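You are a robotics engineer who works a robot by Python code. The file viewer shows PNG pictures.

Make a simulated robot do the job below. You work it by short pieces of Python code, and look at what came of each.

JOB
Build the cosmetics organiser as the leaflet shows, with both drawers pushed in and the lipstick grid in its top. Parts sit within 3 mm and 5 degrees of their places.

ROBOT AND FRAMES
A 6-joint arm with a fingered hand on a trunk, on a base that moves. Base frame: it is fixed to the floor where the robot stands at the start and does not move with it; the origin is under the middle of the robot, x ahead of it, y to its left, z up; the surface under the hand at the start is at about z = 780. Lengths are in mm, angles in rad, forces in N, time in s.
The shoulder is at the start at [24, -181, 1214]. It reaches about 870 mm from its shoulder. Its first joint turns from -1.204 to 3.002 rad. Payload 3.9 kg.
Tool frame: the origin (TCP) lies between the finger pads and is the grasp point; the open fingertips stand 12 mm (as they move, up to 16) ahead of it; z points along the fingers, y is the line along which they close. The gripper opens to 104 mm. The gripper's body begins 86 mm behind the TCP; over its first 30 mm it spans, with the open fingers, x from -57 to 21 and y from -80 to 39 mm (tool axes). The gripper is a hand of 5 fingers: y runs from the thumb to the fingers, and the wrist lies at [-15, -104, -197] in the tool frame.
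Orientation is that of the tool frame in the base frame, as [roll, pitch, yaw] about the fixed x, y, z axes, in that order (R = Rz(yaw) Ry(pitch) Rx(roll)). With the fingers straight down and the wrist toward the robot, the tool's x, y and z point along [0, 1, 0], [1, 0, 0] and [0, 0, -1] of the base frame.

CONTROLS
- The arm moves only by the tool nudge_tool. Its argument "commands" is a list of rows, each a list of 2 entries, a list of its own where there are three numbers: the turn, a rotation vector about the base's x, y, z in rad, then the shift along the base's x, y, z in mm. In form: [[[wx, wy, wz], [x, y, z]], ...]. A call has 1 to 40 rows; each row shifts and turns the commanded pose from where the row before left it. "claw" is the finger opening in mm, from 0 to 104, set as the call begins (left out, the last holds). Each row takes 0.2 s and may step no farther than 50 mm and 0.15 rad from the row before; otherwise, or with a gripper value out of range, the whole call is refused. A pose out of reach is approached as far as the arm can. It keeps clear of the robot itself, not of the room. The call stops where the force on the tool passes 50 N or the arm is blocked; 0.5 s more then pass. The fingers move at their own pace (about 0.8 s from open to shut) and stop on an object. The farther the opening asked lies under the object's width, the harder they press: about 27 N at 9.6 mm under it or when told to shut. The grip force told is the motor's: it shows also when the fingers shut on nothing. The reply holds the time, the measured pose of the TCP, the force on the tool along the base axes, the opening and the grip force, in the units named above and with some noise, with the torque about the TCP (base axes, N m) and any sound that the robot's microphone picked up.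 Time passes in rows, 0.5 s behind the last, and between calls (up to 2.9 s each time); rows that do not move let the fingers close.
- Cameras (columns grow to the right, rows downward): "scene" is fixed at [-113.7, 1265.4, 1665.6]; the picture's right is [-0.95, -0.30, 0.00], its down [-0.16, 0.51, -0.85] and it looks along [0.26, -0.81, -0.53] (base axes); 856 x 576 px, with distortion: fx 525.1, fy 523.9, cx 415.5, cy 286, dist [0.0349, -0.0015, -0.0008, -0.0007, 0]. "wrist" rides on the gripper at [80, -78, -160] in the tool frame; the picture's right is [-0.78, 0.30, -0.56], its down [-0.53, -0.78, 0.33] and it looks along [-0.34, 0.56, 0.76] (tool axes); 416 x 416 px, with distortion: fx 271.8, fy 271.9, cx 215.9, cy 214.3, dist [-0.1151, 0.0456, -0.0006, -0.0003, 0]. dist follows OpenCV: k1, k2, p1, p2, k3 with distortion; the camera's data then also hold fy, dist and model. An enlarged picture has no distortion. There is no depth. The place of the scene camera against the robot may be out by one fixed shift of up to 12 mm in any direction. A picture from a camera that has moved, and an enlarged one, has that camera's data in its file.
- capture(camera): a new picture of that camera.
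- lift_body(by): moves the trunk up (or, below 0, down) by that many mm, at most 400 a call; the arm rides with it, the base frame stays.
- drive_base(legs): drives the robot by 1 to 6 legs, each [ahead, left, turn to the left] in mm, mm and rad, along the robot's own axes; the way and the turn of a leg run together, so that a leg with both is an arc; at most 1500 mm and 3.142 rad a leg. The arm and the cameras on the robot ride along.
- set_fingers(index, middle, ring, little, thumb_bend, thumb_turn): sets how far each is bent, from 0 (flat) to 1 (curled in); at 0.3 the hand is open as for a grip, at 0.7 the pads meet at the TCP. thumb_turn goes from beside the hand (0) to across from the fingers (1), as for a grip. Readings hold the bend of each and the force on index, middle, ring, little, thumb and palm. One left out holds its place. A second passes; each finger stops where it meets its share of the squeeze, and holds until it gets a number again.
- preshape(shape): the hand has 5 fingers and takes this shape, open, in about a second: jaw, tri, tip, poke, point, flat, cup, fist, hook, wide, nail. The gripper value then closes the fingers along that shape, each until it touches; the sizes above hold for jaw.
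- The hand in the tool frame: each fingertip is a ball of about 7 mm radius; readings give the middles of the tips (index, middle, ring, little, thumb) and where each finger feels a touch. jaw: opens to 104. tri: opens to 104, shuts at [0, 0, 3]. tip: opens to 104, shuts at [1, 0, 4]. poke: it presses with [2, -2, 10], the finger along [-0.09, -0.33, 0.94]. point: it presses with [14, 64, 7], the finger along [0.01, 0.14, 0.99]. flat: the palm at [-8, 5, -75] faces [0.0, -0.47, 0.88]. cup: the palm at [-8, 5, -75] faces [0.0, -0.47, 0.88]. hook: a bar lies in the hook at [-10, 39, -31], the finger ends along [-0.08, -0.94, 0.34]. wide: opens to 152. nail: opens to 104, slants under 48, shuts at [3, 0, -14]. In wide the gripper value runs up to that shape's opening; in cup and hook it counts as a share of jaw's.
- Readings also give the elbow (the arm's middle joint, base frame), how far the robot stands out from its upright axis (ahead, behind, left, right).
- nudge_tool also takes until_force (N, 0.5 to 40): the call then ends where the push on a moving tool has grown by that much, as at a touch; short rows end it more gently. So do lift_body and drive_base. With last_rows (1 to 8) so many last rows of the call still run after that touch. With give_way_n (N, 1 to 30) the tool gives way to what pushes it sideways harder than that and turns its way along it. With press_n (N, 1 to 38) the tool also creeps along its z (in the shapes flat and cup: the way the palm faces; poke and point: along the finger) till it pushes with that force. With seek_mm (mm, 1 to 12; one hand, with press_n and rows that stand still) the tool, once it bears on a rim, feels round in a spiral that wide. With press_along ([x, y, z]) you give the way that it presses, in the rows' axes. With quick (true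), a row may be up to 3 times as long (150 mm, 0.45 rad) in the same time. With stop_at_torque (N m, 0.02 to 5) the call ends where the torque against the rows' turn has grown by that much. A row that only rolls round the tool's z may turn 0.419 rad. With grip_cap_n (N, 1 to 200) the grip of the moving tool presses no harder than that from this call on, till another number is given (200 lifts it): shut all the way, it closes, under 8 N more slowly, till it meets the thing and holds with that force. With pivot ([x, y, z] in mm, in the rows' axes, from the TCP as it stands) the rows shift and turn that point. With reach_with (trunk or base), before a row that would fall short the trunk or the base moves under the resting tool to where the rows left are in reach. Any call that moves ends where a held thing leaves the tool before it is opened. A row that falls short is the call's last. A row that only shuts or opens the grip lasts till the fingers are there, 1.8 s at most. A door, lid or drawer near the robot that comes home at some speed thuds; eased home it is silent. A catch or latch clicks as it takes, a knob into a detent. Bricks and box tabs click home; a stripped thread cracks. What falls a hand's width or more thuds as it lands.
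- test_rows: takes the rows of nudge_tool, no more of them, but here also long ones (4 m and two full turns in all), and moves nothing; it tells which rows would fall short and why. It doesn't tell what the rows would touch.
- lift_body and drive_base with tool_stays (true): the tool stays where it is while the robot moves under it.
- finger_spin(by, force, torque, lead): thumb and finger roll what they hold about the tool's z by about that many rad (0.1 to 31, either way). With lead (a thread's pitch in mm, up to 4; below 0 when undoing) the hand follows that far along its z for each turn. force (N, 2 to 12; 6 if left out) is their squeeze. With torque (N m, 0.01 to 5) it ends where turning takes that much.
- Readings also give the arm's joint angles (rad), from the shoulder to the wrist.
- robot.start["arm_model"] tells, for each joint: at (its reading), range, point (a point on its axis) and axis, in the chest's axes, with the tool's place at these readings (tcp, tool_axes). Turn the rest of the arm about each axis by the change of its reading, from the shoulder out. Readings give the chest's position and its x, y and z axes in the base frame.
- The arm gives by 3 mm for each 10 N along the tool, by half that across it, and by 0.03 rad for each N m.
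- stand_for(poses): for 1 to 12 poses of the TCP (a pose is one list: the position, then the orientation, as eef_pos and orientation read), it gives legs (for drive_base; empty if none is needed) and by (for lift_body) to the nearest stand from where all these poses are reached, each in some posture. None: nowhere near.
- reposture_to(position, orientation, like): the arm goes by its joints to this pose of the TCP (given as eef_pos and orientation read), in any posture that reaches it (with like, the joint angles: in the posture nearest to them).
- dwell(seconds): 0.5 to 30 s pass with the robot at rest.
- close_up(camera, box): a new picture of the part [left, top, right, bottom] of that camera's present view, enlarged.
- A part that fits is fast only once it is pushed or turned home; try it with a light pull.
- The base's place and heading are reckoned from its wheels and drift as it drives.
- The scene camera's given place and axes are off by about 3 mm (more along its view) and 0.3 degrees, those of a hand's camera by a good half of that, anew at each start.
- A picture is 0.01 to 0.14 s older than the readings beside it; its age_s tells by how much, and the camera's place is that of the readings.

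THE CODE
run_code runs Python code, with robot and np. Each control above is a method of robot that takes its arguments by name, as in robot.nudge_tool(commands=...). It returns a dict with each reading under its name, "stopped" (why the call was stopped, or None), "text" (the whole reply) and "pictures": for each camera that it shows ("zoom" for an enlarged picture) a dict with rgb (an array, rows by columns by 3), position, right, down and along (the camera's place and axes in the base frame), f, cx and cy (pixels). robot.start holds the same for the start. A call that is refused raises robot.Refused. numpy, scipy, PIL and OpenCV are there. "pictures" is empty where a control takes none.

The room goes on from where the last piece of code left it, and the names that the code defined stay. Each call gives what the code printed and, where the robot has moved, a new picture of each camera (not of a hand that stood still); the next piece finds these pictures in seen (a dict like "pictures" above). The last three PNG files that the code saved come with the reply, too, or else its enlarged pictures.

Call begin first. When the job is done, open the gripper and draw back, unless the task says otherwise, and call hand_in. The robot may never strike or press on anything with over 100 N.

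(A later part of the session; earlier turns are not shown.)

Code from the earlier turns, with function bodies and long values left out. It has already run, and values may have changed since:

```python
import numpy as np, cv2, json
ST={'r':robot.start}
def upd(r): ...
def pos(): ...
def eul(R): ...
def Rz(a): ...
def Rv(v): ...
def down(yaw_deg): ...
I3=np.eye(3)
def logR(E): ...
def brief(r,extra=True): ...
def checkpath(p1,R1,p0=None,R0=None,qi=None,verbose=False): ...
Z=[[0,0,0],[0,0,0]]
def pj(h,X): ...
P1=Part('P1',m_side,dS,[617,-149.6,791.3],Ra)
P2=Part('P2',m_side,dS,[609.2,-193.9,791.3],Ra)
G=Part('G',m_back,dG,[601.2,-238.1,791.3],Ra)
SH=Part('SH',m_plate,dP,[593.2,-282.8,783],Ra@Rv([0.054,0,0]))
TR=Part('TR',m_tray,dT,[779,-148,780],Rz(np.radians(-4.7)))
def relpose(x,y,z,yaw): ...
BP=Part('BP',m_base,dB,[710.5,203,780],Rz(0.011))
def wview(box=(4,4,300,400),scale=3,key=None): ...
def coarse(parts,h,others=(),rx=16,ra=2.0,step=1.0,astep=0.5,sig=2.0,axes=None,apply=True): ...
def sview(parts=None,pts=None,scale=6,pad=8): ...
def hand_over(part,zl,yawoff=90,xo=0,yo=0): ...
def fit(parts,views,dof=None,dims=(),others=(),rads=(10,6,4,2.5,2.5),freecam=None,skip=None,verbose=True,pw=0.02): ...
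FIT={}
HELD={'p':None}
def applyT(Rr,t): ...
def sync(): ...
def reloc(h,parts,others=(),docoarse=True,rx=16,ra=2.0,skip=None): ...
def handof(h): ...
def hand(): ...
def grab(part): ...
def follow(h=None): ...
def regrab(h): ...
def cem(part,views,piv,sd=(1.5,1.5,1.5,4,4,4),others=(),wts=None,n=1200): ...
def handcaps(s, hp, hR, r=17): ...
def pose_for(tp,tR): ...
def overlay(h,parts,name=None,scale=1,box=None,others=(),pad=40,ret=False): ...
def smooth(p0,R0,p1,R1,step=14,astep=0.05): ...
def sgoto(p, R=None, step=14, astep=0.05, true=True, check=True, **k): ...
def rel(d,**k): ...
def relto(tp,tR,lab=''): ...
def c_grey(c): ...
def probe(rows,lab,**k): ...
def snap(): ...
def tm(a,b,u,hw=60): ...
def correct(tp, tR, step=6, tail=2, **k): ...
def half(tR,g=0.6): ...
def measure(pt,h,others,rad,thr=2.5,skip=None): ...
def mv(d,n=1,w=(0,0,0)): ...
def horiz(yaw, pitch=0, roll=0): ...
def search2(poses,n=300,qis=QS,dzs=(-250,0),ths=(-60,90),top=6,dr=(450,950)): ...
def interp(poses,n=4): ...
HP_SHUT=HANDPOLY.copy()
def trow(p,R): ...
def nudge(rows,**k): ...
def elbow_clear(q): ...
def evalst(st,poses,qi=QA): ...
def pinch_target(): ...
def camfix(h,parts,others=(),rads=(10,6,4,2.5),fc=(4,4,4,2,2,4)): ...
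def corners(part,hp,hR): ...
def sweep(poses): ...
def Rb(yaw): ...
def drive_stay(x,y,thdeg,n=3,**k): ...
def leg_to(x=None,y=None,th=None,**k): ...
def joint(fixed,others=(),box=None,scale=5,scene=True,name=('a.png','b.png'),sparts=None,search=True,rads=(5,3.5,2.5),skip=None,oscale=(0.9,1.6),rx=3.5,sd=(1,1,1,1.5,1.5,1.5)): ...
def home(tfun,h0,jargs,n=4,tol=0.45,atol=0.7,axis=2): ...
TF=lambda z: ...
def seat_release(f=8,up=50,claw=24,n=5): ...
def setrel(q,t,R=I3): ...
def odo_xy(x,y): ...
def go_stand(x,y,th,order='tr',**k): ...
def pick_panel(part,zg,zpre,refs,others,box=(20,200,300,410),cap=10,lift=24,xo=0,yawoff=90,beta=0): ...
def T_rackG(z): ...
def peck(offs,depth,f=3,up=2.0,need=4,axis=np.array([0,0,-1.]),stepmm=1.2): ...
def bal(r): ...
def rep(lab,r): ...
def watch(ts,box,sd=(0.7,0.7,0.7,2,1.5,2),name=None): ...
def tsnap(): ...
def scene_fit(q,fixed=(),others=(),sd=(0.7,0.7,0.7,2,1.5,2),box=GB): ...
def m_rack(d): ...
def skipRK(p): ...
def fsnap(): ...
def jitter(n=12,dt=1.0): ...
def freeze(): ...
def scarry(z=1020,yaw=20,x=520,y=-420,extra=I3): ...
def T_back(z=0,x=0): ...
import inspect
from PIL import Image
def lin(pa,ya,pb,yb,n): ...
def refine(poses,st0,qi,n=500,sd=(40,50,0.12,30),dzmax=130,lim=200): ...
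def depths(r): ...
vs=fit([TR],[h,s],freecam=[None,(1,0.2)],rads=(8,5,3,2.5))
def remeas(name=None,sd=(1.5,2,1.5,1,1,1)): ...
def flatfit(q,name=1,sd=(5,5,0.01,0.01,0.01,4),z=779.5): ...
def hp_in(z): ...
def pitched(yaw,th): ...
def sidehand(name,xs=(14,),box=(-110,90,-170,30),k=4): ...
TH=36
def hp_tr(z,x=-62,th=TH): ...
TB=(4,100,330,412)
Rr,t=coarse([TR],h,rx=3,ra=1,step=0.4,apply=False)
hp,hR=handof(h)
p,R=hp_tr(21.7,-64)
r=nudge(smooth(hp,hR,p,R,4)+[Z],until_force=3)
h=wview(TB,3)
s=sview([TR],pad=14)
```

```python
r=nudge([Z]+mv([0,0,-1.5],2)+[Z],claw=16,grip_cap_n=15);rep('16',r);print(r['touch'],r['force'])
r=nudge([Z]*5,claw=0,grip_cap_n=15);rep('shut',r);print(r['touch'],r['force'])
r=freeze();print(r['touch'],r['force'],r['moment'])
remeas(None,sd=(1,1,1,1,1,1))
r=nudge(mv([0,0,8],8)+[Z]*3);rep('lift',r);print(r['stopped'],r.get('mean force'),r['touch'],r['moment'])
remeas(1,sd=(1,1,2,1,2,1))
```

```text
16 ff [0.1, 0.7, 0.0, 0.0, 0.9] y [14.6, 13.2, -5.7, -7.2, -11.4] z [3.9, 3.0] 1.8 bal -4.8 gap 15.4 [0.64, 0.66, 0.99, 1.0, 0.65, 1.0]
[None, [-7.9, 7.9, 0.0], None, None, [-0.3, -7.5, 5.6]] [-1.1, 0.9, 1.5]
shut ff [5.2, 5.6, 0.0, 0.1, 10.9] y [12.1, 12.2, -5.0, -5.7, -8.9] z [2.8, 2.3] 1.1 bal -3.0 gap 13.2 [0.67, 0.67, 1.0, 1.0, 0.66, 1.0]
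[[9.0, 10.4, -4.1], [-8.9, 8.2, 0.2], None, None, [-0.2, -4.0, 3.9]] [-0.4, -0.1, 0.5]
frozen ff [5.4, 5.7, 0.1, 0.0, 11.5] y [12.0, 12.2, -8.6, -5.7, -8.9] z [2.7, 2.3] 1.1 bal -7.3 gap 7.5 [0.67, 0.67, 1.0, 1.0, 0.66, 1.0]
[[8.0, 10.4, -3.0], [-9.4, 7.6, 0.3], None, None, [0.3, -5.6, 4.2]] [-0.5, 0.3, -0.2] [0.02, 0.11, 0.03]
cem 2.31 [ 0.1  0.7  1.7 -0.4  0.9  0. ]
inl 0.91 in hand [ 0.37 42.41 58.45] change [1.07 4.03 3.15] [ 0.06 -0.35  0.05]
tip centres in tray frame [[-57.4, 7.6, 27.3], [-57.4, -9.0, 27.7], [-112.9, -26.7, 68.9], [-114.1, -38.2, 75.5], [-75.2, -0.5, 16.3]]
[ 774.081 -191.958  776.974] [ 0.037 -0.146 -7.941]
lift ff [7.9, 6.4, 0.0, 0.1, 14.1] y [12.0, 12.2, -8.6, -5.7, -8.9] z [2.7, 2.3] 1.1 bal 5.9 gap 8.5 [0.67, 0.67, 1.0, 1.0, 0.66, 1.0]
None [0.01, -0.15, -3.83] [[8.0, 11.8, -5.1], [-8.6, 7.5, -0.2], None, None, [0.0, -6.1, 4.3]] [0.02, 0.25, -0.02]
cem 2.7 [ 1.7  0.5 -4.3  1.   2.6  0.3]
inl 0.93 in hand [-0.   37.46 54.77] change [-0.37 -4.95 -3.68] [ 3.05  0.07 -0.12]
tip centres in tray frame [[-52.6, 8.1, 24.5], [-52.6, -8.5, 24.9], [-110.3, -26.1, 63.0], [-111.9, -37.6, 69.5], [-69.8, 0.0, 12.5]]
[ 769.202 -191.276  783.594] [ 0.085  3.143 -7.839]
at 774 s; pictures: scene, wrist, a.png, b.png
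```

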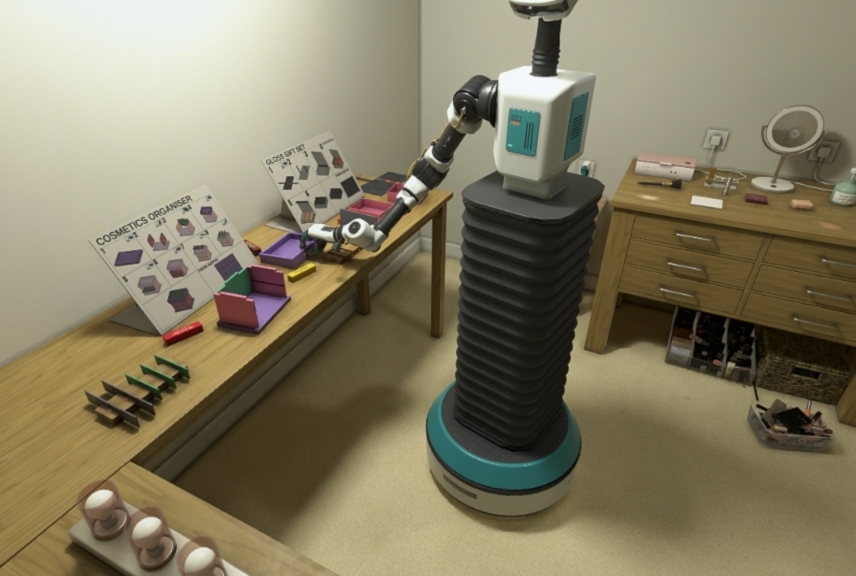

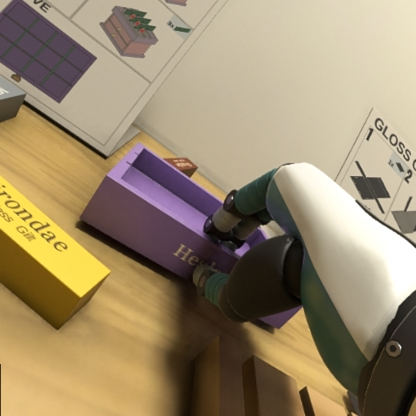

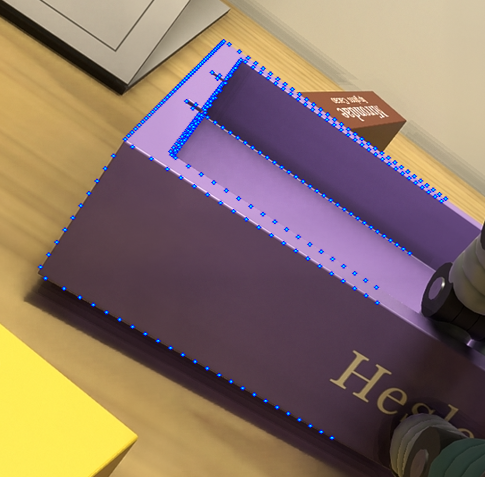

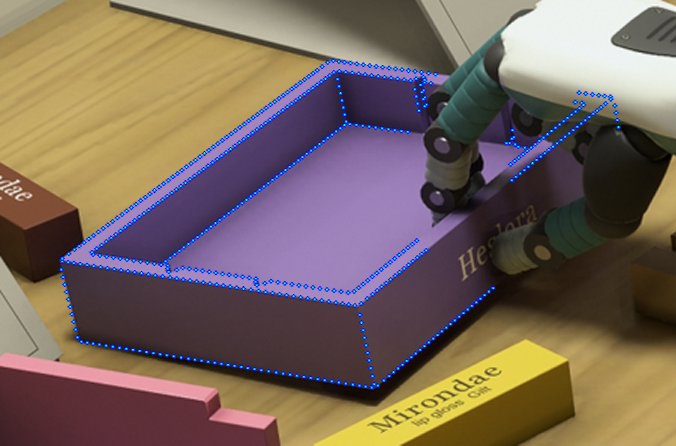

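```python
ay=TR.R[:,1]
r=nudge(mv([0,0,4],6,-ay*np.radians(4))+[Z]*3);rep('lift',r);print(r['stopped'],r.get('mean force'),r['touch'],r['moment'])
def remeas(name=None,sd=(0.7,0.7,0.7,1,1.5,1)):
    q=HELD['p'];h=wview(TB,3);follow(h);s=sview([q],pad=12);hp,hR=handof(h);handcaps(s,hp,hR);cem(q,[h,s],hp,sd=sd,n=700)
    vs=fit([q],[h,s],freecam=[None,(1.5,0.2)],rads=(5,3,2.5),verbose=False);print('inl %.2f'%FIT['inl'],end=' ');regrab(h);print('     ',q.p.round(1),np.degrees(eul(q.R)).round(2))
    if name: overlay(h,[q],'a.png',1.3);overlay(vs[1],[q],'b.png',1.5)
remeas()
r=nudge(mv([0,0,12])+mv([0,0,-12])+mv([0,0,12])+mv([0,0,-12])+[Z]+mv([0,12,0])+mv([0,-12,0])+mv([-10,0,0])+mv([10,0,0])+[Z]*3);rep('shake',r);print(r['stopped'],r.get('mean force'),r['touch'],r['moment'])
remeas()
r=upd(robot.dwell(seconds=6));rep('dw',r)
remeas(1);depths(r)
```

```text
lift ff [8.4, 6.8, 0.0, 0.0, 15.2] y [12.8, 12.0, -8.6, -5.7, -8.9] z [3.1, 3.8] 1.1 bal -5.0 gap 8.6 [0.67, 0.66, 1.0, 1.0, 0.66, 1.0]
None [-0.07, -0.05, -4.38] [[7.7, 12.9, -6.2], [-9.6, 9.7, 1.2], None, None, [0.1, -6.1, 5.7]] [-0.01, 0.27, 0.01]
cem 5.58 [-0.1  0.3 -0.3  0.9  1.3  1.1]
inl 0.98 in hand [ 1.48 35.96 55.33] change [ 1.48 -1.5   0.55] [ 1.37  1.4  -0.16]
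      [ 770.  -187.8  793.7] [ 0.92  0.   -6.72]
shake ff [8.1, 7.2, 0.0, 0.0, 15.3] y [12.8, 12.0, -8.6, -5.7, -8.9] z [3.1, 3.8] 1.1 bal -11.2 gap 8.7 [0.67, 0.66, 1.0, 1.0, 0.66, 1.0]
None [0.09, -0.25, -4.2] [[7.9, 14.7, -5.5], [-8.8, 9.0, 1.5], None, None, [-0.8, -6.5, 4.8]] [0.06, 0.23, 0.01]
cem 5.45 [-0.   0.1 -0.2 -0.4  1.3  0.5]
inl 0.90 in hand [ 2.27 35.3  56.19] change [ 0.79 -0.66  0.86] [ 0.8   0.36 -0.74]
      [ 771.1 -190.1  792.4] [ 0.71  0.79 -5.95]
dw ff [8.3, 7.1, 0.0, 0.0, 15.3] y [12.8, 12.0, -8.6, -5.7, -8.9] z [3.1, 3.8] 1.1 bal -8.7 gap 8.7 [0.67, 0.66, 1.0, 1.0, 0.66, 1.0]
cem 5.77 [-0.   0.2 -0.6  0.2  0.2  0.1]
inl 0.95 in hand [ 2.61 35.18 56.25] change [ 0.34 -0.11  0.06] [ 0.09  0.32 -0.2 ]
      [ 771.1 -189.6  792.1] [ 0.83  0.88 -5.6 ]
tip centres in tray frame [[-51.7, 7.3, 25.1], [-52.4, -10.2, 24.3], [-113.0, -23.5, 61.6], [-115.2, -34.8, 68.2], [-69.5, 0.3, 12.4]]
at 785 s; pictures: scene, wrist, a.png, b.png
```

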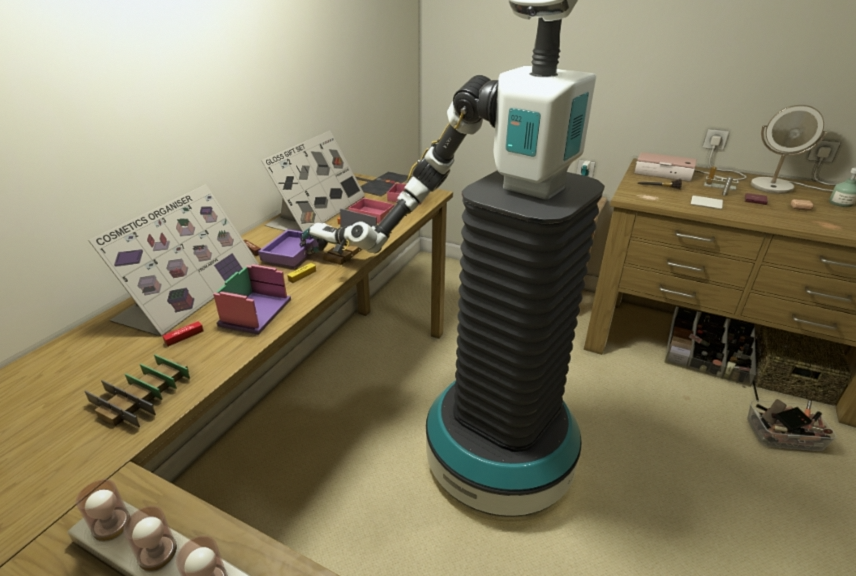

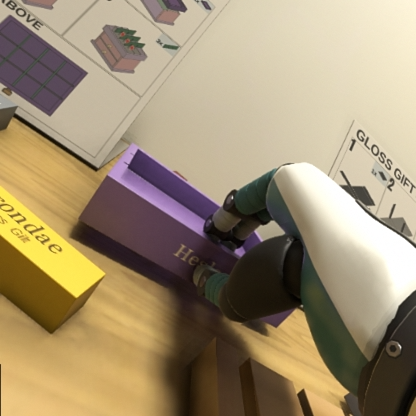

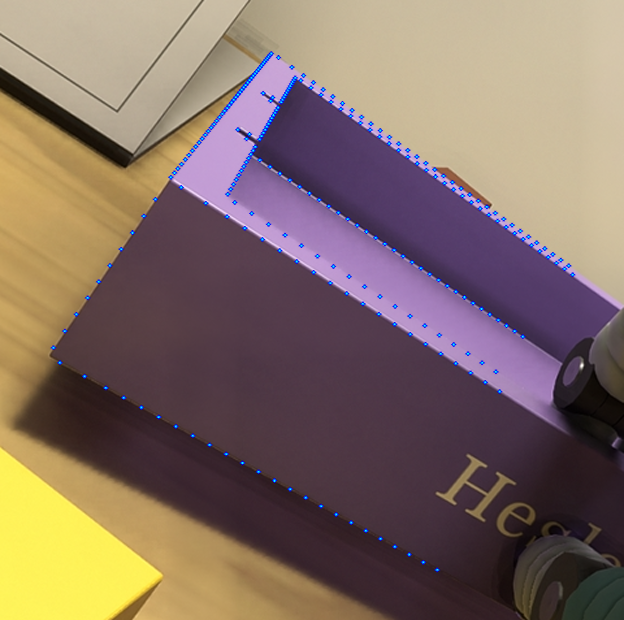

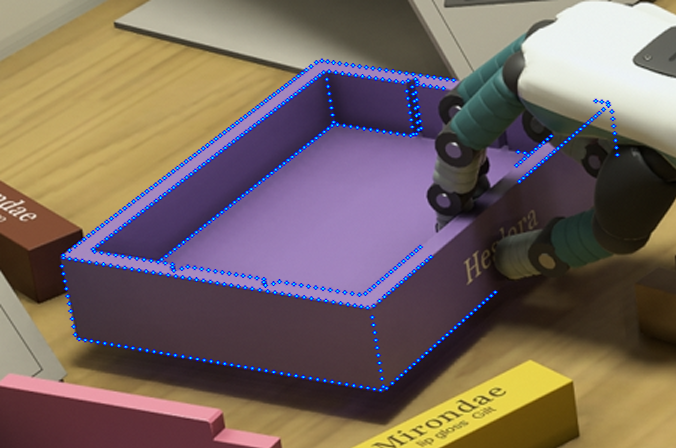

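```python
t0=HELD['t'].copy();R0h=HELD['R'].copy()
tp=TR.p.copy();tp[0]-=15;tp[2]=925;p,R=pose_for(tp,Rz(np.radians(-5)));r=sgoto(p,R,step=9);rep('up',r)
remeas()
def T_tray(h0): return BP.p+BP.R@[0,0,104.3+h0],BP.R.copy()
p,R=pose_for(*T_tray(35));r=sgoto(p,R,step=11);rep('over',r);print(r['force'],r['moment'])
upd(robot.dwell(seconds=0.5))
h=wview((4,60,330,412),3);follow(h);overlay(h,[TR,BP,P1,P2,G],'a.png',1)
s=sview([TR,BP],pad=8);overlay(s,[TR,BP,P1,P2,G],'b.png',1.3)
```

```text
up ff [8.0, 7.5, 0.0, 0.0, 15.5] y [12.8, 12.0, -8.6, -5.7, -8.9] z [3.1, 3.8] 1.1 bal -15.0 gap 8.6 [0.67, 0.66, 1.0, 1.0, 0.66, 1.0]
cem 4.77 [-0.7  0.1 -0.9 -0.6  0.1  0.1]
inl 0.95 in hand [ 2.76 35.33 56.67] change [0.15 0.15 0.42] [ 0.05  0.08 -0.28]
      [ 756.1 -187.3  926.6] [ 0.02  0.15 -4.83]
over ff [7.9, 7.5, 0.0, 0.1, 15.4] y [12.8, 12.0, -8.6, -5.7, -8.9] z [3.1, 3.8] 1.1 bal -19.5 gap 8.6 [0.67, 0.66, 1.0, 1.0, 0.66, 1.0]
[0.3, 0.8, -4.3] [0.02, 0.22, 0.04]
at 797 s; pictures: scene, wrist, a.png, b.png
```

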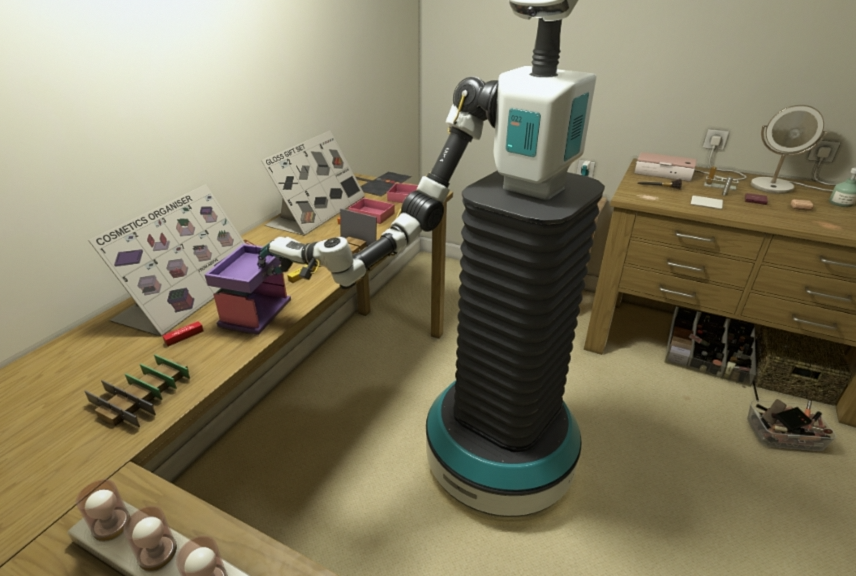

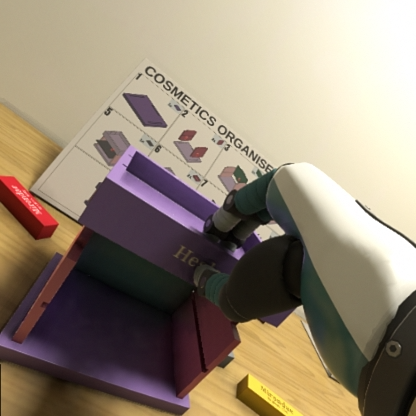

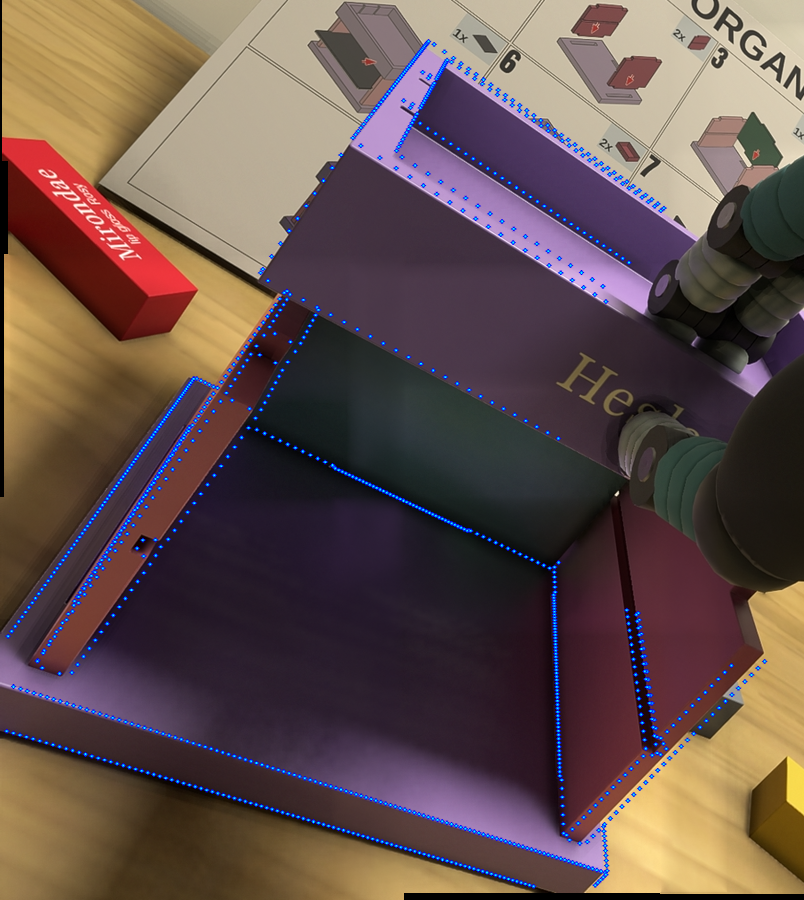

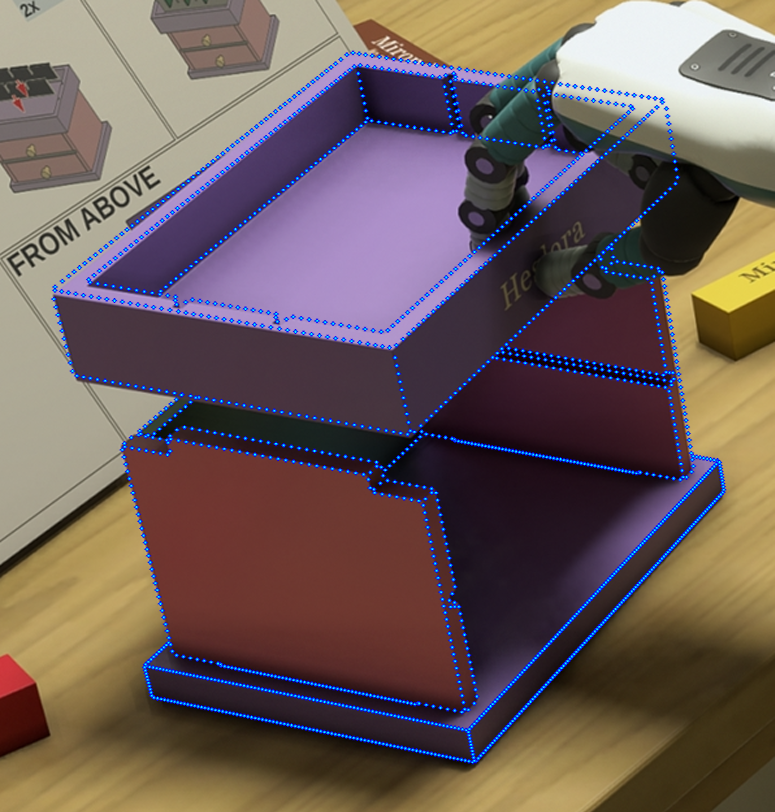

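```python
FIX=[BP,P1,P2,G]
JA=dict(fixed=FIX,box=(4,110,330,412),scale=4,sd=(0.7,0.7,0.7,0.7,0.7,0.7),oscale=(0.8,1.3),sparts=[TR,BP])
joint(**JA);relto(*T_tray(0))
correct(*T_tray(14),step=5,tail=3)
joint(**JA);relto(*T_tray(0))
```

```text
coarse 2.89 1.26 0.29999999999999993 [0.  1.8 0. ]
cem 5.37 [ 1.5 -0.4 -1.2 -0.3  0.9 -0. ]
inl 0.82 cam [ 0.2 -0.1 -0.8 -2.8 -0.8  3.4] in hand [ 2.46 34.92 58.29] change [-0.3  -0.41  1.62] [ 0.55 -0.28 -0.27]
 offset [ 0.6  -2.33 30.81] angles [-0.67  0.67 -0.06]
coarse 3.04 1.39 0.29999999999999993 [ 0.4 -0.7  0. ]
cem 5.78 [ 0.1 -0.1 -0.4  0.  -0.  -0.2]
inl 0.81 cam [-0.7 -0.6  0.2  0.2 -1.7  3.2] in hand [ 2.37 35.01 58.73] change [-0.09  0.09  0.44] [ 0.07 -0.08  0.07]
 offset [-0.21  0.63 14.36] angles [-0.13 -0.15 -0.2 ]
at 799 s; pictures: scene, wrist, a.png, b.png
```

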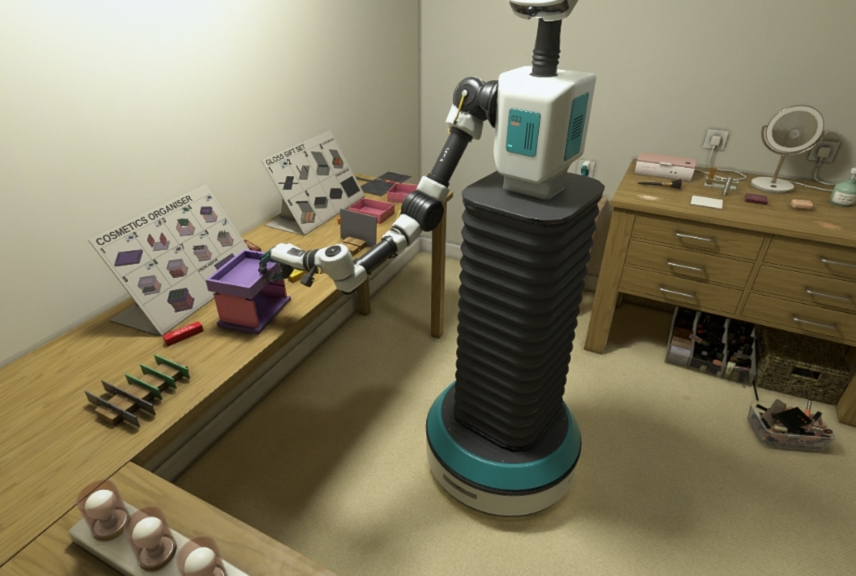

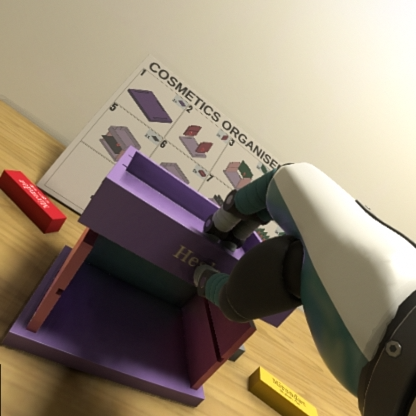

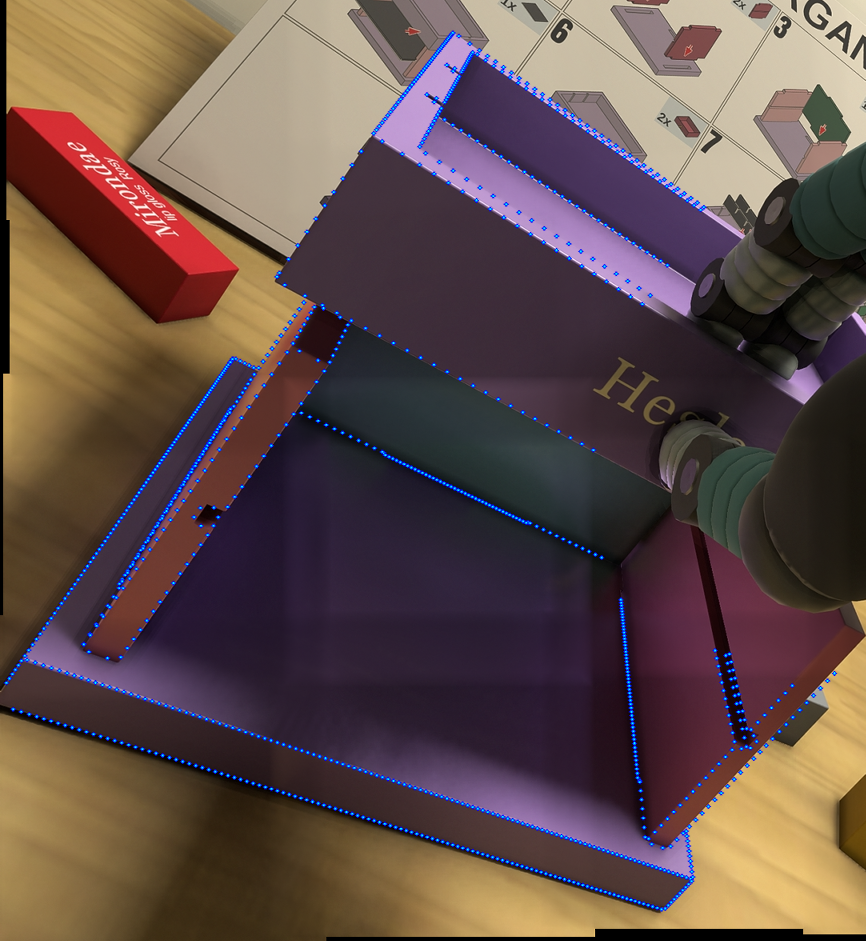

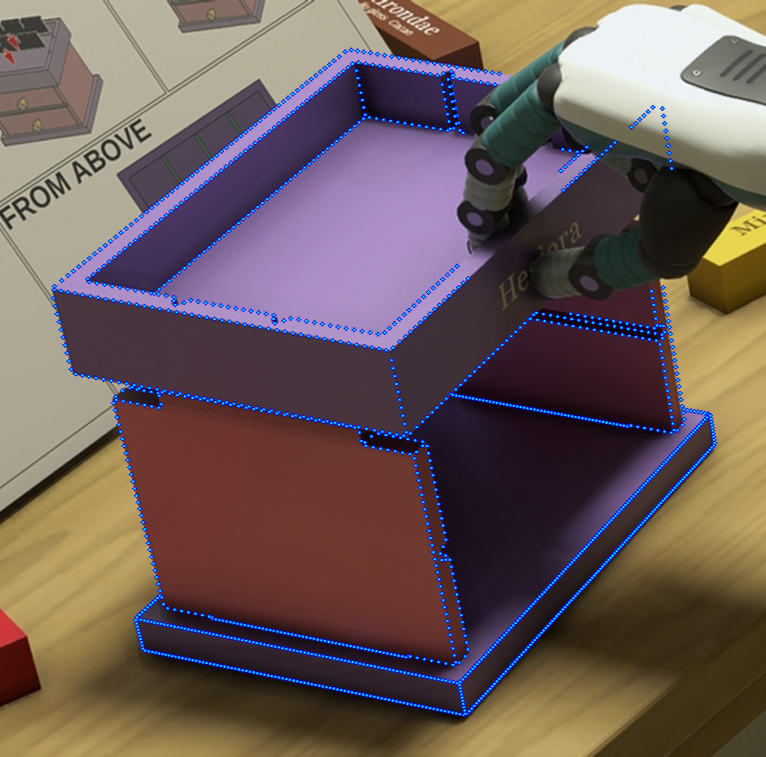

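```python
correct(*T_tray(9),step=4,tail=3)
joint(**JA);d,a=relto(*T_tray(0));rep('',ST['r'])
correct(*T_tray(8),step=3,tail=2)
z0=pos()[2]
r=nudge(mv([0,0,-10],12),until_force=2.2);print('went',z0-pos()[2],r['stopped'],r['force'],r['moment']);rep('',r)
r=nudge([Z]*3);print(r['mean force'],r['moment'])
joint(**JA);d,a=relto(*T_tray(0))
```

```text
coarse 3.0 1.43 0.0 [1.1 0.  0. ]
cem 5.06 [ 1.2 -0.1 -1.3 -0.4 -0.4 -0.4]
inl 0.81 cam [ 0.4 -0.3 -0.  -0.1  1.1  1.6] in hand [ 2.2  35.1  58.59] change [-0.17  0.09 -0.14] [-0.14 -0.13  0.06]
 offset [ 0.6  -0.09  8.77] angles [-0.19 -0.23  0.22]
 ff [8.2, 7.2, 0.0, 0.1, 15.5] y [12.8, 12.0, -8.6, -5.7, -8.9] z [3.1, 3.8] 1.1 bal -14.2 gap 8.6 [0.67, 0.66, 1.0, 1.0, 0.66, 1.0]
went 8.800000000000068 stopped in row 12: the force on the tool changed by as much as was asked; the commanded pose now lies on the row's line, as far along as the tool got [0.0, -0.9, -1.8] [0.03, 0.26, 0.0]
 ff [7.8, 7.5, 0.0, 0.0, 14.4] y [12.8, 13.5, -8.6, -5.7, -8.9] z [3.1, 4.1] 1.1 bal -10.5 gap 8.2 [0.66, 0.66, 1.0, 1.0, 0.66, 1.0]
[0.81, -0.17, -2.12] [0.01, 0.25, 0.04]
coarse 3.04 1.42 0.0 [-1.7 -1.7 -0. ]
cem 5.54 [ 0.  -0.2 -0.1  0.2 -0.2  0.3]
inl 0.80 cam [-0.2 -0.1 -0.6  0.5 -0.2 -0.6] in hand [ 2.44 35.78 58.33] change [ 0.24  0.67 -0.26] [-0.38  0.09 -0.18]
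 offset [-0.36 -0.27  0.29] angles [-0.18 -0.03 -0.09]
at 805 s; pictures: scene, wrist, a.png, b.png
```

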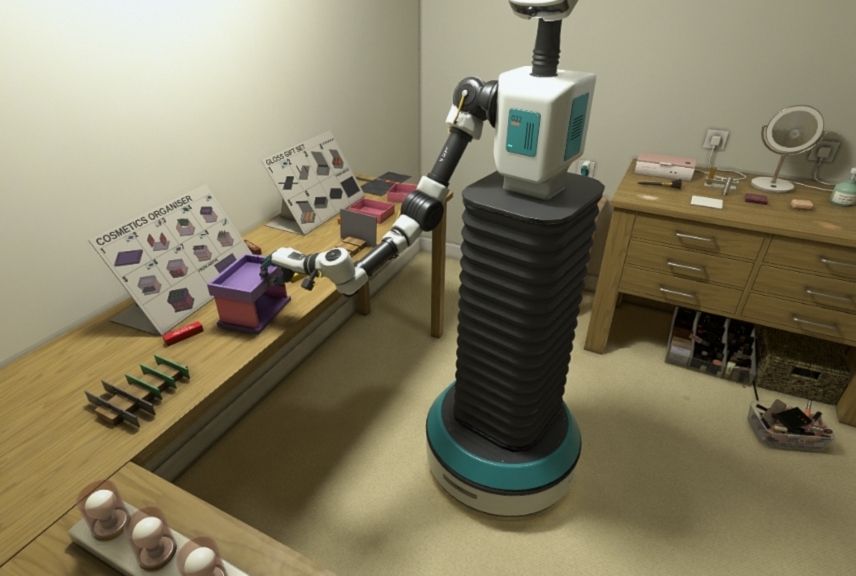

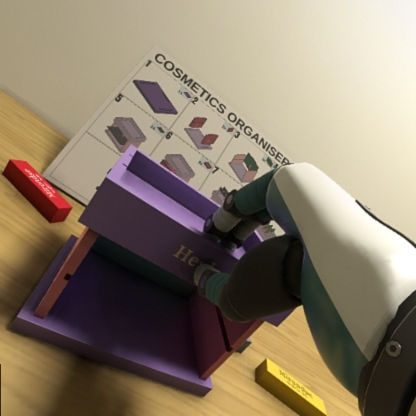

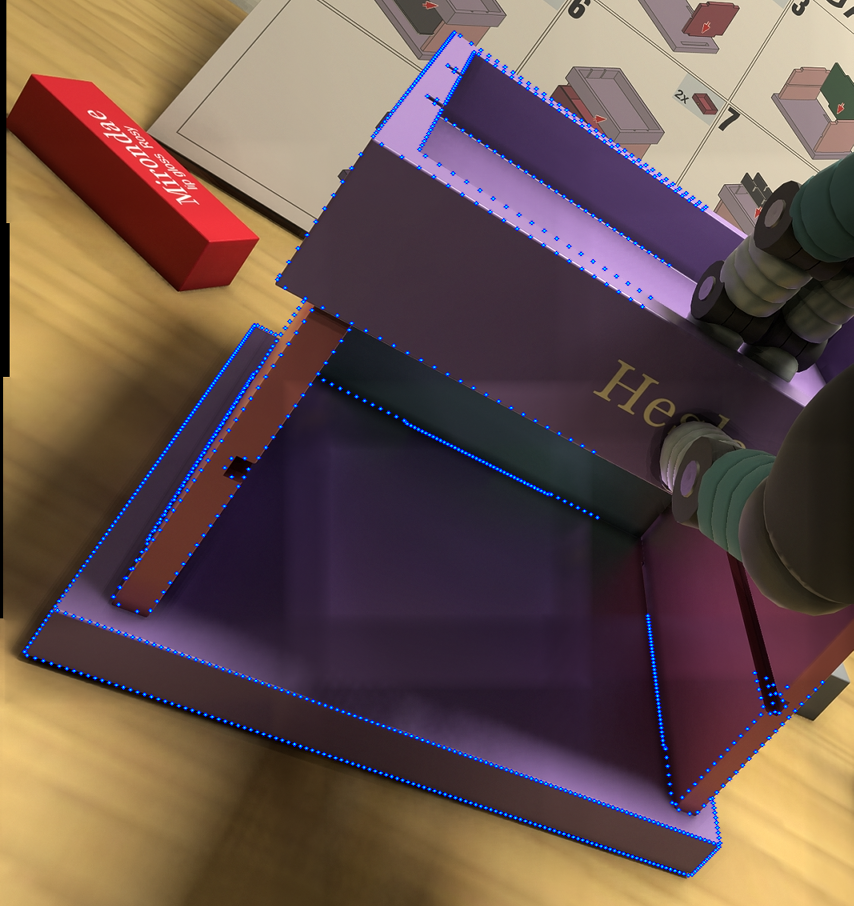

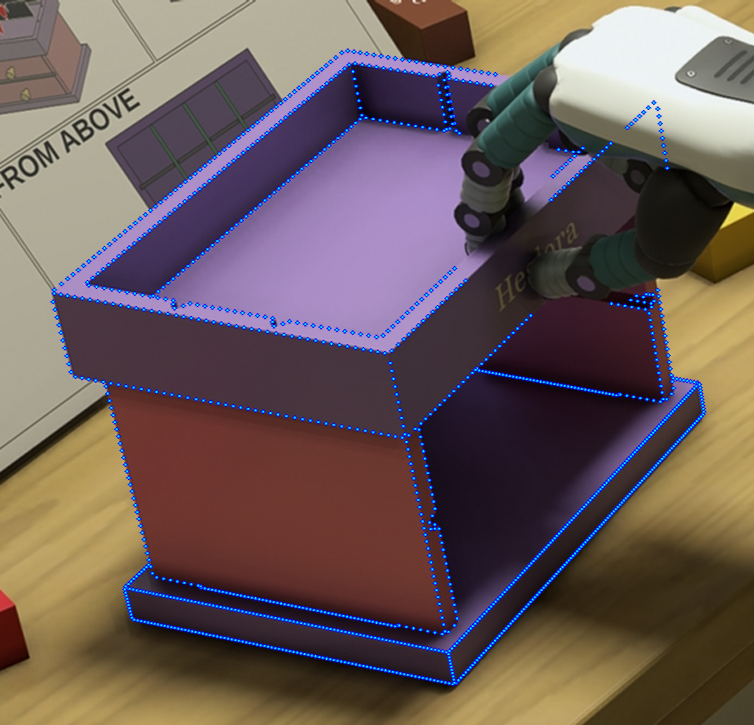

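```python
ay=TR.R[:,1]
r=nudge(mv([0,0,-0.8],5,ay*np.radians(3.5))+[Z]*3);rep('unload',r);print(r.get('mean force'),r['moment'])
r=nudge([Z]*4,claw=26);HELD['p']=None;rep('open',r);print(r['touch'])
r=nudge(smooth(np.zeros(3),I3,[0,0,45],I3,6));r=nudge(smooth(np.zeros(3),I3,BP.R@[-70,-15,-20],I3,10)+[Z]*2);rep('back',r)
setrel(TR,[0,0,104.3]);FIX=[BP,P1,P2,G,TR]
h=wview((4,110,330,412),4);s=sview(FIX,pad=8)
reloc(h,FIX,rx=4,ra=1)
s=sview(FIX,pad=8);hp,hR=handof(h);handcaps(s,hp,hR)
vs=fit(FIX,[h,s],dof={'TR':'xyzabc'},freecam=[(3,3,1.5,2,2,10),(3,0.3)],rads=(5,3,2.5))
print(BP.R.T@(TR.p-BP.p),np.degrees(logR(BP.R.T@TR.R)))
overlay(vs[0],FIX,'a.png',0.9);overlay(vs[1],FIX,'b.png',1.3)
```

```text
unload ff [5.4, 6.3, 0.1, 0.0, 11.9] y [12.1, 11.3, -8.6, -5.7, -8.9] z [2.9, 3.3] 1.1 bal -20.8 gap 7.7 [0.67, 0.66, 1.0, 1.0, 0.66, 1.0]
[-0.37, -0.05, -1.66] [0.03, 0.14, -0.02]
open ff [0.0, 0.0, 0.0, 0.0, 0.0] y [19.5, 21.6, -6.1, -7.9, -20.9] z [4.2, 3.6] 1.6 bal 0.0 gap 27.7 [0.6, 0.6, 0.95, 0.96, 0.58, 1.0]
Traceback (most recent call last):
  File "code150", line 4, in <module>
    r=nudge([Z]*4,claw=26);HELD['p']=None;rep('open',r);print(r['touch'])
                                                              ~^^^^^^^^^
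KeyError: 'touch'
at 809 s; pictures: scene, wrist
```

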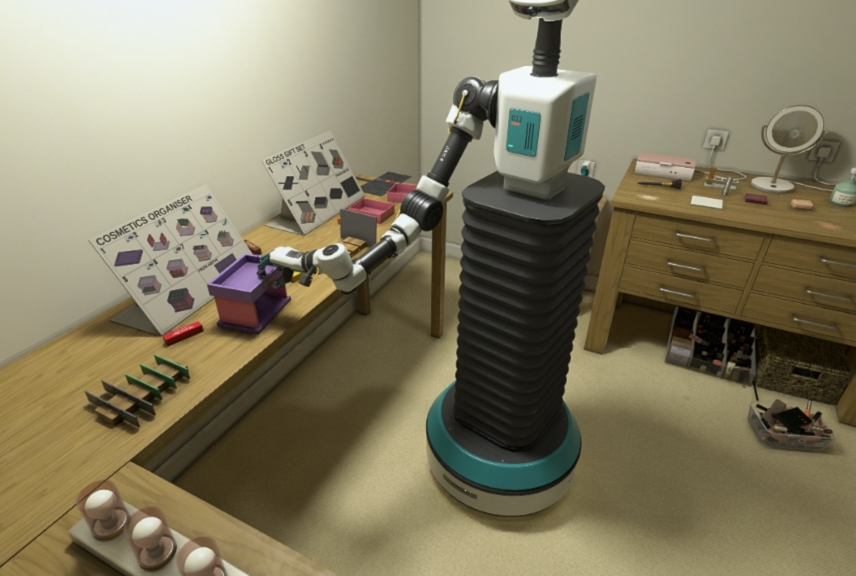

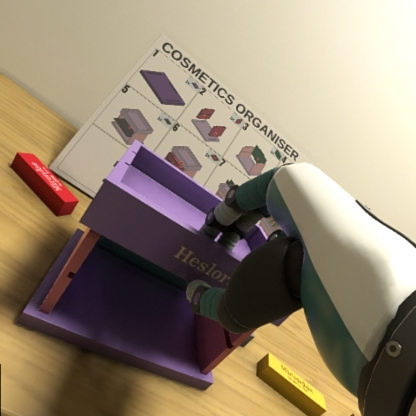

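```python
r=nudge(smooth(np.zeros(3),I3,[-1,0,45],I3,6),until_force=3);print(r['stopped'],r['force'])
if not r['stopped']:
    r=nudge(smooth(np.zeros(3),I3,BP.R@[-70,-15,-10],I3,10)+[Z]*2);rep('back',r)
    setrel(TR,[0,0,104.3]);FIX=[BP,P1,P2,G,TR]
    h=wview((4,110,330,412),4)
    reloc(h,FIX,rx=4,ra=1)
    s=sview(FIX,pad=8);hp,hR=handof(h);handcaps(s,hp,hR)
    vs=fit(FIX,[h,s],dof={'TR':'xyzabc'},freecam=[(3,3,1.5,2,2,10),(3,0.3)],rads=(5,3,2.5))
    print(BP.R.T@(TR.p-BP.p),np.degrees(logR(BP.R.T@TR.R)))
    overlay(vs[0],FIX,'a.png',0.9);overlay(vs[1],FIX,'b.png',1.3)
```

```text
None [1.0, -0.6, -0.2]
back ff [0.0, 0.1, 0.1, 0.0, 0.0] y [19.5, 21.6, -6.1, -7.9, -20.9] z [4.2, 3.6] 1.6 bal -3.3 gap 27.7 [0.6, 0.6, 0.95, 0.96, 0.58, 1.0]
coarse 2.97 1.71 0.0 [3. 2. 0.]
fit n 815 med 0.52 inl 0.80
   cam 0 [ 2.1   1.27 -1.53 -4.01  1.14 -0.88]
reloc: moved [1.2 1.8 0.4] BP [718.7 161.6 781.5] [ 0.23 -0.05 -2.95]
fit n 2103 med 0.22 inl 0.85
   TR [718.42 160.94 886.07] rpy [ 0.1  -0.04 -3.08] sd [0.08 0.05 0.06 0.04 0.05 0.06]
   cam 0 [ 0.05  0.17  0.04  0.4  -0.27 -1.08]
   cam 1 [ 0.35 -0.07 -0.13  0.04 -0.02 -0.04]
[ -0.178  -0.25  104.549] [-0.132  0.017 -0.13 ]
at 813 s; pictures: scene, wrist, a.png, b.png
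```

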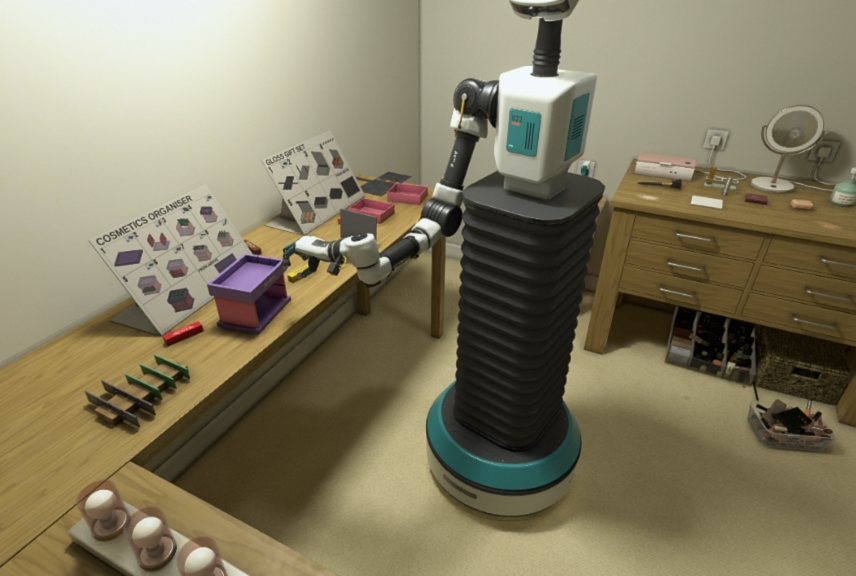

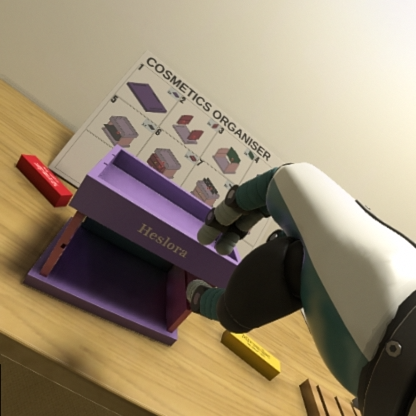

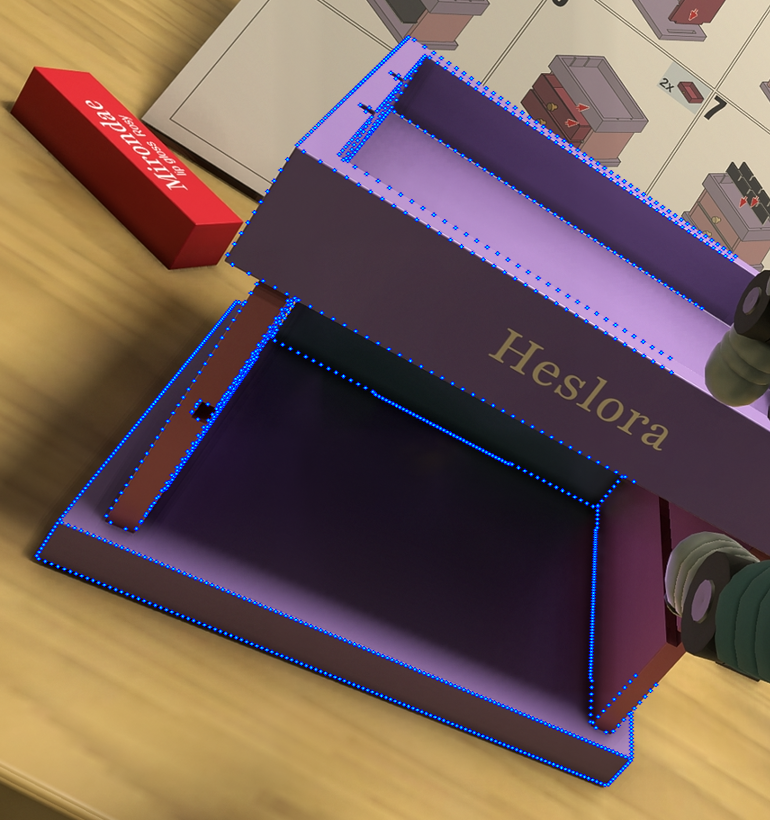

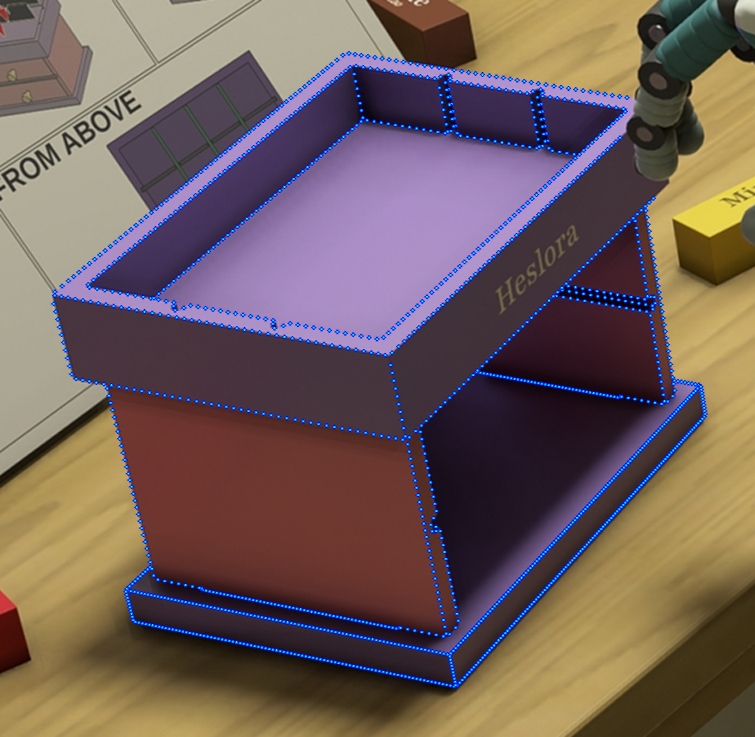

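```python
setrel(TR,[-0.1,-0.1,104.4])
QH=np.array([-0.1,0.4,0,1.4,-0.5,-1.2,-1.5])
ins=[(np.array([530,206,880.]),horiz(0,-5)),(np.array([545,206,838.]),horiz(0,-5)),(np.array([600,206,838.]),horiz(0,-5)),(np.array([645,206,838.]),horiz(0,0))]
o=search2(ins,n=300,qis=[QH,np.array([0.3,0.3,0,1.4,0.5,-1.0,-2.2]),np.array([0.3,0.3,0,1.4,2.4,1.0,1.5]),np.array([0.3,0.3,0,1.4,-2.4,1.0,1.0])],dzs=(-200,0),ths=(-30,110),top=10,dr=(450,950))
```

```text
m 0.65 s 82 st -146 60 63deg dz -149 [ 0.09  0.39  0.    1.74 -0.52 -1.36 -2.01] [ 0.31  0.52  0.    1.27 -0.31 -1.11 -2.02] elbow [162. -23. 874.]
  m 0.67 s 71 st -74 195 54deg dz -61 [-0.28  0.3   0.    1.84 -0.66 -1.09 -1.87] [-0.03  0.46  0.    1.44 -0.41 -0.93 -1.91] elbow [124. -11. 953.]
  m 0.53 s 85 st 7 -77 87deg dz -33 [-0.09  0.22  0.    1.58 -0.79 -1.48 -1.53] [-0.03  0.47  0.    1.32 -0.48 -1.27 -1.47] elbow [267. -80. 968.]
  m 0.66 s 60 st -120 -61 92deg dz -15 [-0.24  0.63  0.    1.44 -0.4  -1.34 -1.29] [-0.03  0.71  0.    0.91 -0.27 -0.93 -1.37] elbow [ 261.  -71. 1044.]
  m 0.62 s 59 st -115 -81 100deg dz -9 [-0.41  0.74  0.    1.46 -0.26 -1.39 -1.11] [-0.21  0.79  0.    0.93 -0.14 -0.94 -1.22] elbow [ 297.  -65. 1081.]
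  m 0.49 s 76 st -73 270 43deg dz -115 [-0.27  0.35  0.    2.03 -0.49 -1.11 -2.1 ] [ 0.01  0.47  0.    1.61 -0.26 -0.99 -2.17] elbow [ 99.  21. 903.]
  m 0.87 s 58 st -195 116 68deg dz -58 [-0.18  0.64  0.    1.53 -0.4  -1.11 -1.61] [ 0.2   0.65  0.    0.91 -0.29 -0.74 -1.79] elbow [ 157.  -36. 1001.]
  m 0.48 s 76 st -6 -132 97deg dz -15 [-0.1   0.39  0.    1.46 -0.61 -1.53 -1.36] [-0.05  0.59  0.    1.15 -0.35 -1.23 -1.32] elbow [ 302.  -83. 1003.]
  m 0.76 s 57 st -229 44 69deg dz -139 [ 0.09  0.65  0.    1.51 -0.31 -1.25 -1.83] [ 0.47  0.65  0.    0.83 -0.25 -0.86 -2.  ] elbow [155. -35. 927.]
  m 0.48 s 71 st -69 417 27deg dz -128 [-0.3   0.57  0.    2.03 -0.21 -0.93 -2.21] [ 0.11  0.47  0.    1.57 -0.01 -0.86 -2.52] elbow [ 56.  73. 923.]
at 813 s; pictures: none, as the robot has not moved
```

```python
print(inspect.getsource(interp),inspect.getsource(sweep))
def relp(st,x,y,z,yaw): return np.array([st[0],st[1],0])+Rz(st[2])@[x,y,z],down(yaw+np.degrees(st[2]))
def chain(ps,n=6):
    out=[ps[0]]
    for (p0,R0),(p1,R1) in zip(ps[:-1],ps[1:]):
        w=logR(R1@R0.T)
        for k in range(1,n+1): out.append((p0+(p1-p0)*k/n,Rv(w*k/n)@R0))
    return out
stI=refine(ins,(7,-77,np.radians(87),0),np.array([-0.09,0.22,0,1.58,-0.79,-1.48,-1.53]),n=250,sd=(40,50,0.12,0),dzmax=1,lim=150)
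for wp in ([590,206,1010],[560,206,980],[620,150,1030]):
    ps=chain([relp(stI,500,-440,1030,15),(np.array(wp,float),horiz(0,0)),ins[0]])
    mm,Q,sm=evalst(stI,ps,np.array([0.39,0.7,0,1.57,0.91,-1.35,-0.33]));print(wp,ps[0][0].round(),round(mm,2),round(sm))
    if Q: print(np.array(Q)[::2].round(2))
```

```text
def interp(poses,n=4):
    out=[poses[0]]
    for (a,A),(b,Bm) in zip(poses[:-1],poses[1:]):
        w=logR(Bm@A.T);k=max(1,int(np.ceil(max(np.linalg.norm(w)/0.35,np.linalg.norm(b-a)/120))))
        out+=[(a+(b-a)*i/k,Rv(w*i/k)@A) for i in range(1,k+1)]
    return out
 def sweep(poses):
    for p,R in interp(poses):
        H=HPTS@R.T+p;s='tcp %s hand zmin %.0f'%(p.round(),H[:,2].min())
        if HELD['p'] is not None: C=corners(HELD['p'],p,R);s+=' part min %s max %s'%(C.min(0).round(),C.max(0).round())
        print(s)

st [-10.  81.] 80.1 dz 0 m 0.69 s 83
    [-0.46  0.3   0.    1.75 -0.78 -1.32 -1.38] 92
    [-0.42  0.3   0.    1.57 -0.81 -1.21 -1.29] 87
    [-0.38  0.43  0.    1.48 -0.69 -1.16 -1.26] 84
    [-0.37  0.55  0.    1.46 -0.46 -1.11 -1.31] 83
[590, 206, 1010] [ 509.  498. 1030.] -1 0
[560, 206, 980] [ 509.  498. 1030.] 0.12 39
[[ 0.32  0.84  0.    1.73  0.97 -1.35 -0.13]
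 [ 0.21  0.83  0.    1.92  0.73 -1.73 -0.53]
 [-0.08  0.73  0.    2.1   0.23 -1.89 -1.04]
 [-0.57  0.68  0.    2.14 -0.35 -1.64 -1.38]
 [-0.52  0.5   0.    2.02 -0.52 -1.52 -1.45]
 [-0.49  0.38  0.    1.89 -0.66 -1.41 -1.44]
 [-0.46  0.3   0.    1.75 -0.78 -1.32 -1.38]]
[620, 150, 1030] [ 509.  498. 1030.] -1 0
at 813 s; pictures: none, as the robot has not moved
```

```python
r=nudge([Z]*2,claw=22)
r=rel(np.array([10,0,70.]))
p,R=relpose(500,-440,1030,-10);print(p,checkpath(p,R,verbose=True)[0])
scarry(z=1030,yaw=-10,x=500,y=-440)
scarry(z=1030,yaw=26,x=490,y=-440)
go_stand(-10,-440,52,'rt');sync()
p,R=hand_over(SH,200,90);print(p,pos(),checkpath(p,R,verbose=True)[0])
```

```text
path margin 0.50 err 0.0 dq 0.12 sig 66 [ 0.288  0.731  0.     1.814  0.585 -1.421  0.32 ]
[ 593.482  123.4   1030.   ] True
t 828.9 pos [ 628.3 -360.8 1030.5] ori [-180.    -0.1  165.2] F [-0.2, -0.7, 0.7] M [-0.02, 0.0, 0.04] gap 22.3 gf 0.1 stop None
   q [0.323, 0.901, 0.0, 1.7, 1.143, -1.356, -0.325] base [-26.4, -448.2, 0.86] ff [0.0, 0.0, 0.1, 0.0, 0.0, 0.0] chest [-37.7, -470.7, 1325.5]
path margin 0.67 err 0.0 dq 0.04 sig 61 [ 0.208  0.77   0.     1.816  1.005 -1.328 -0.286]
[ 575.498 -331.928  984.369] [ 628.3 -360.8 1030.5] True
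at 829 s; pictures: scene, wrist
```

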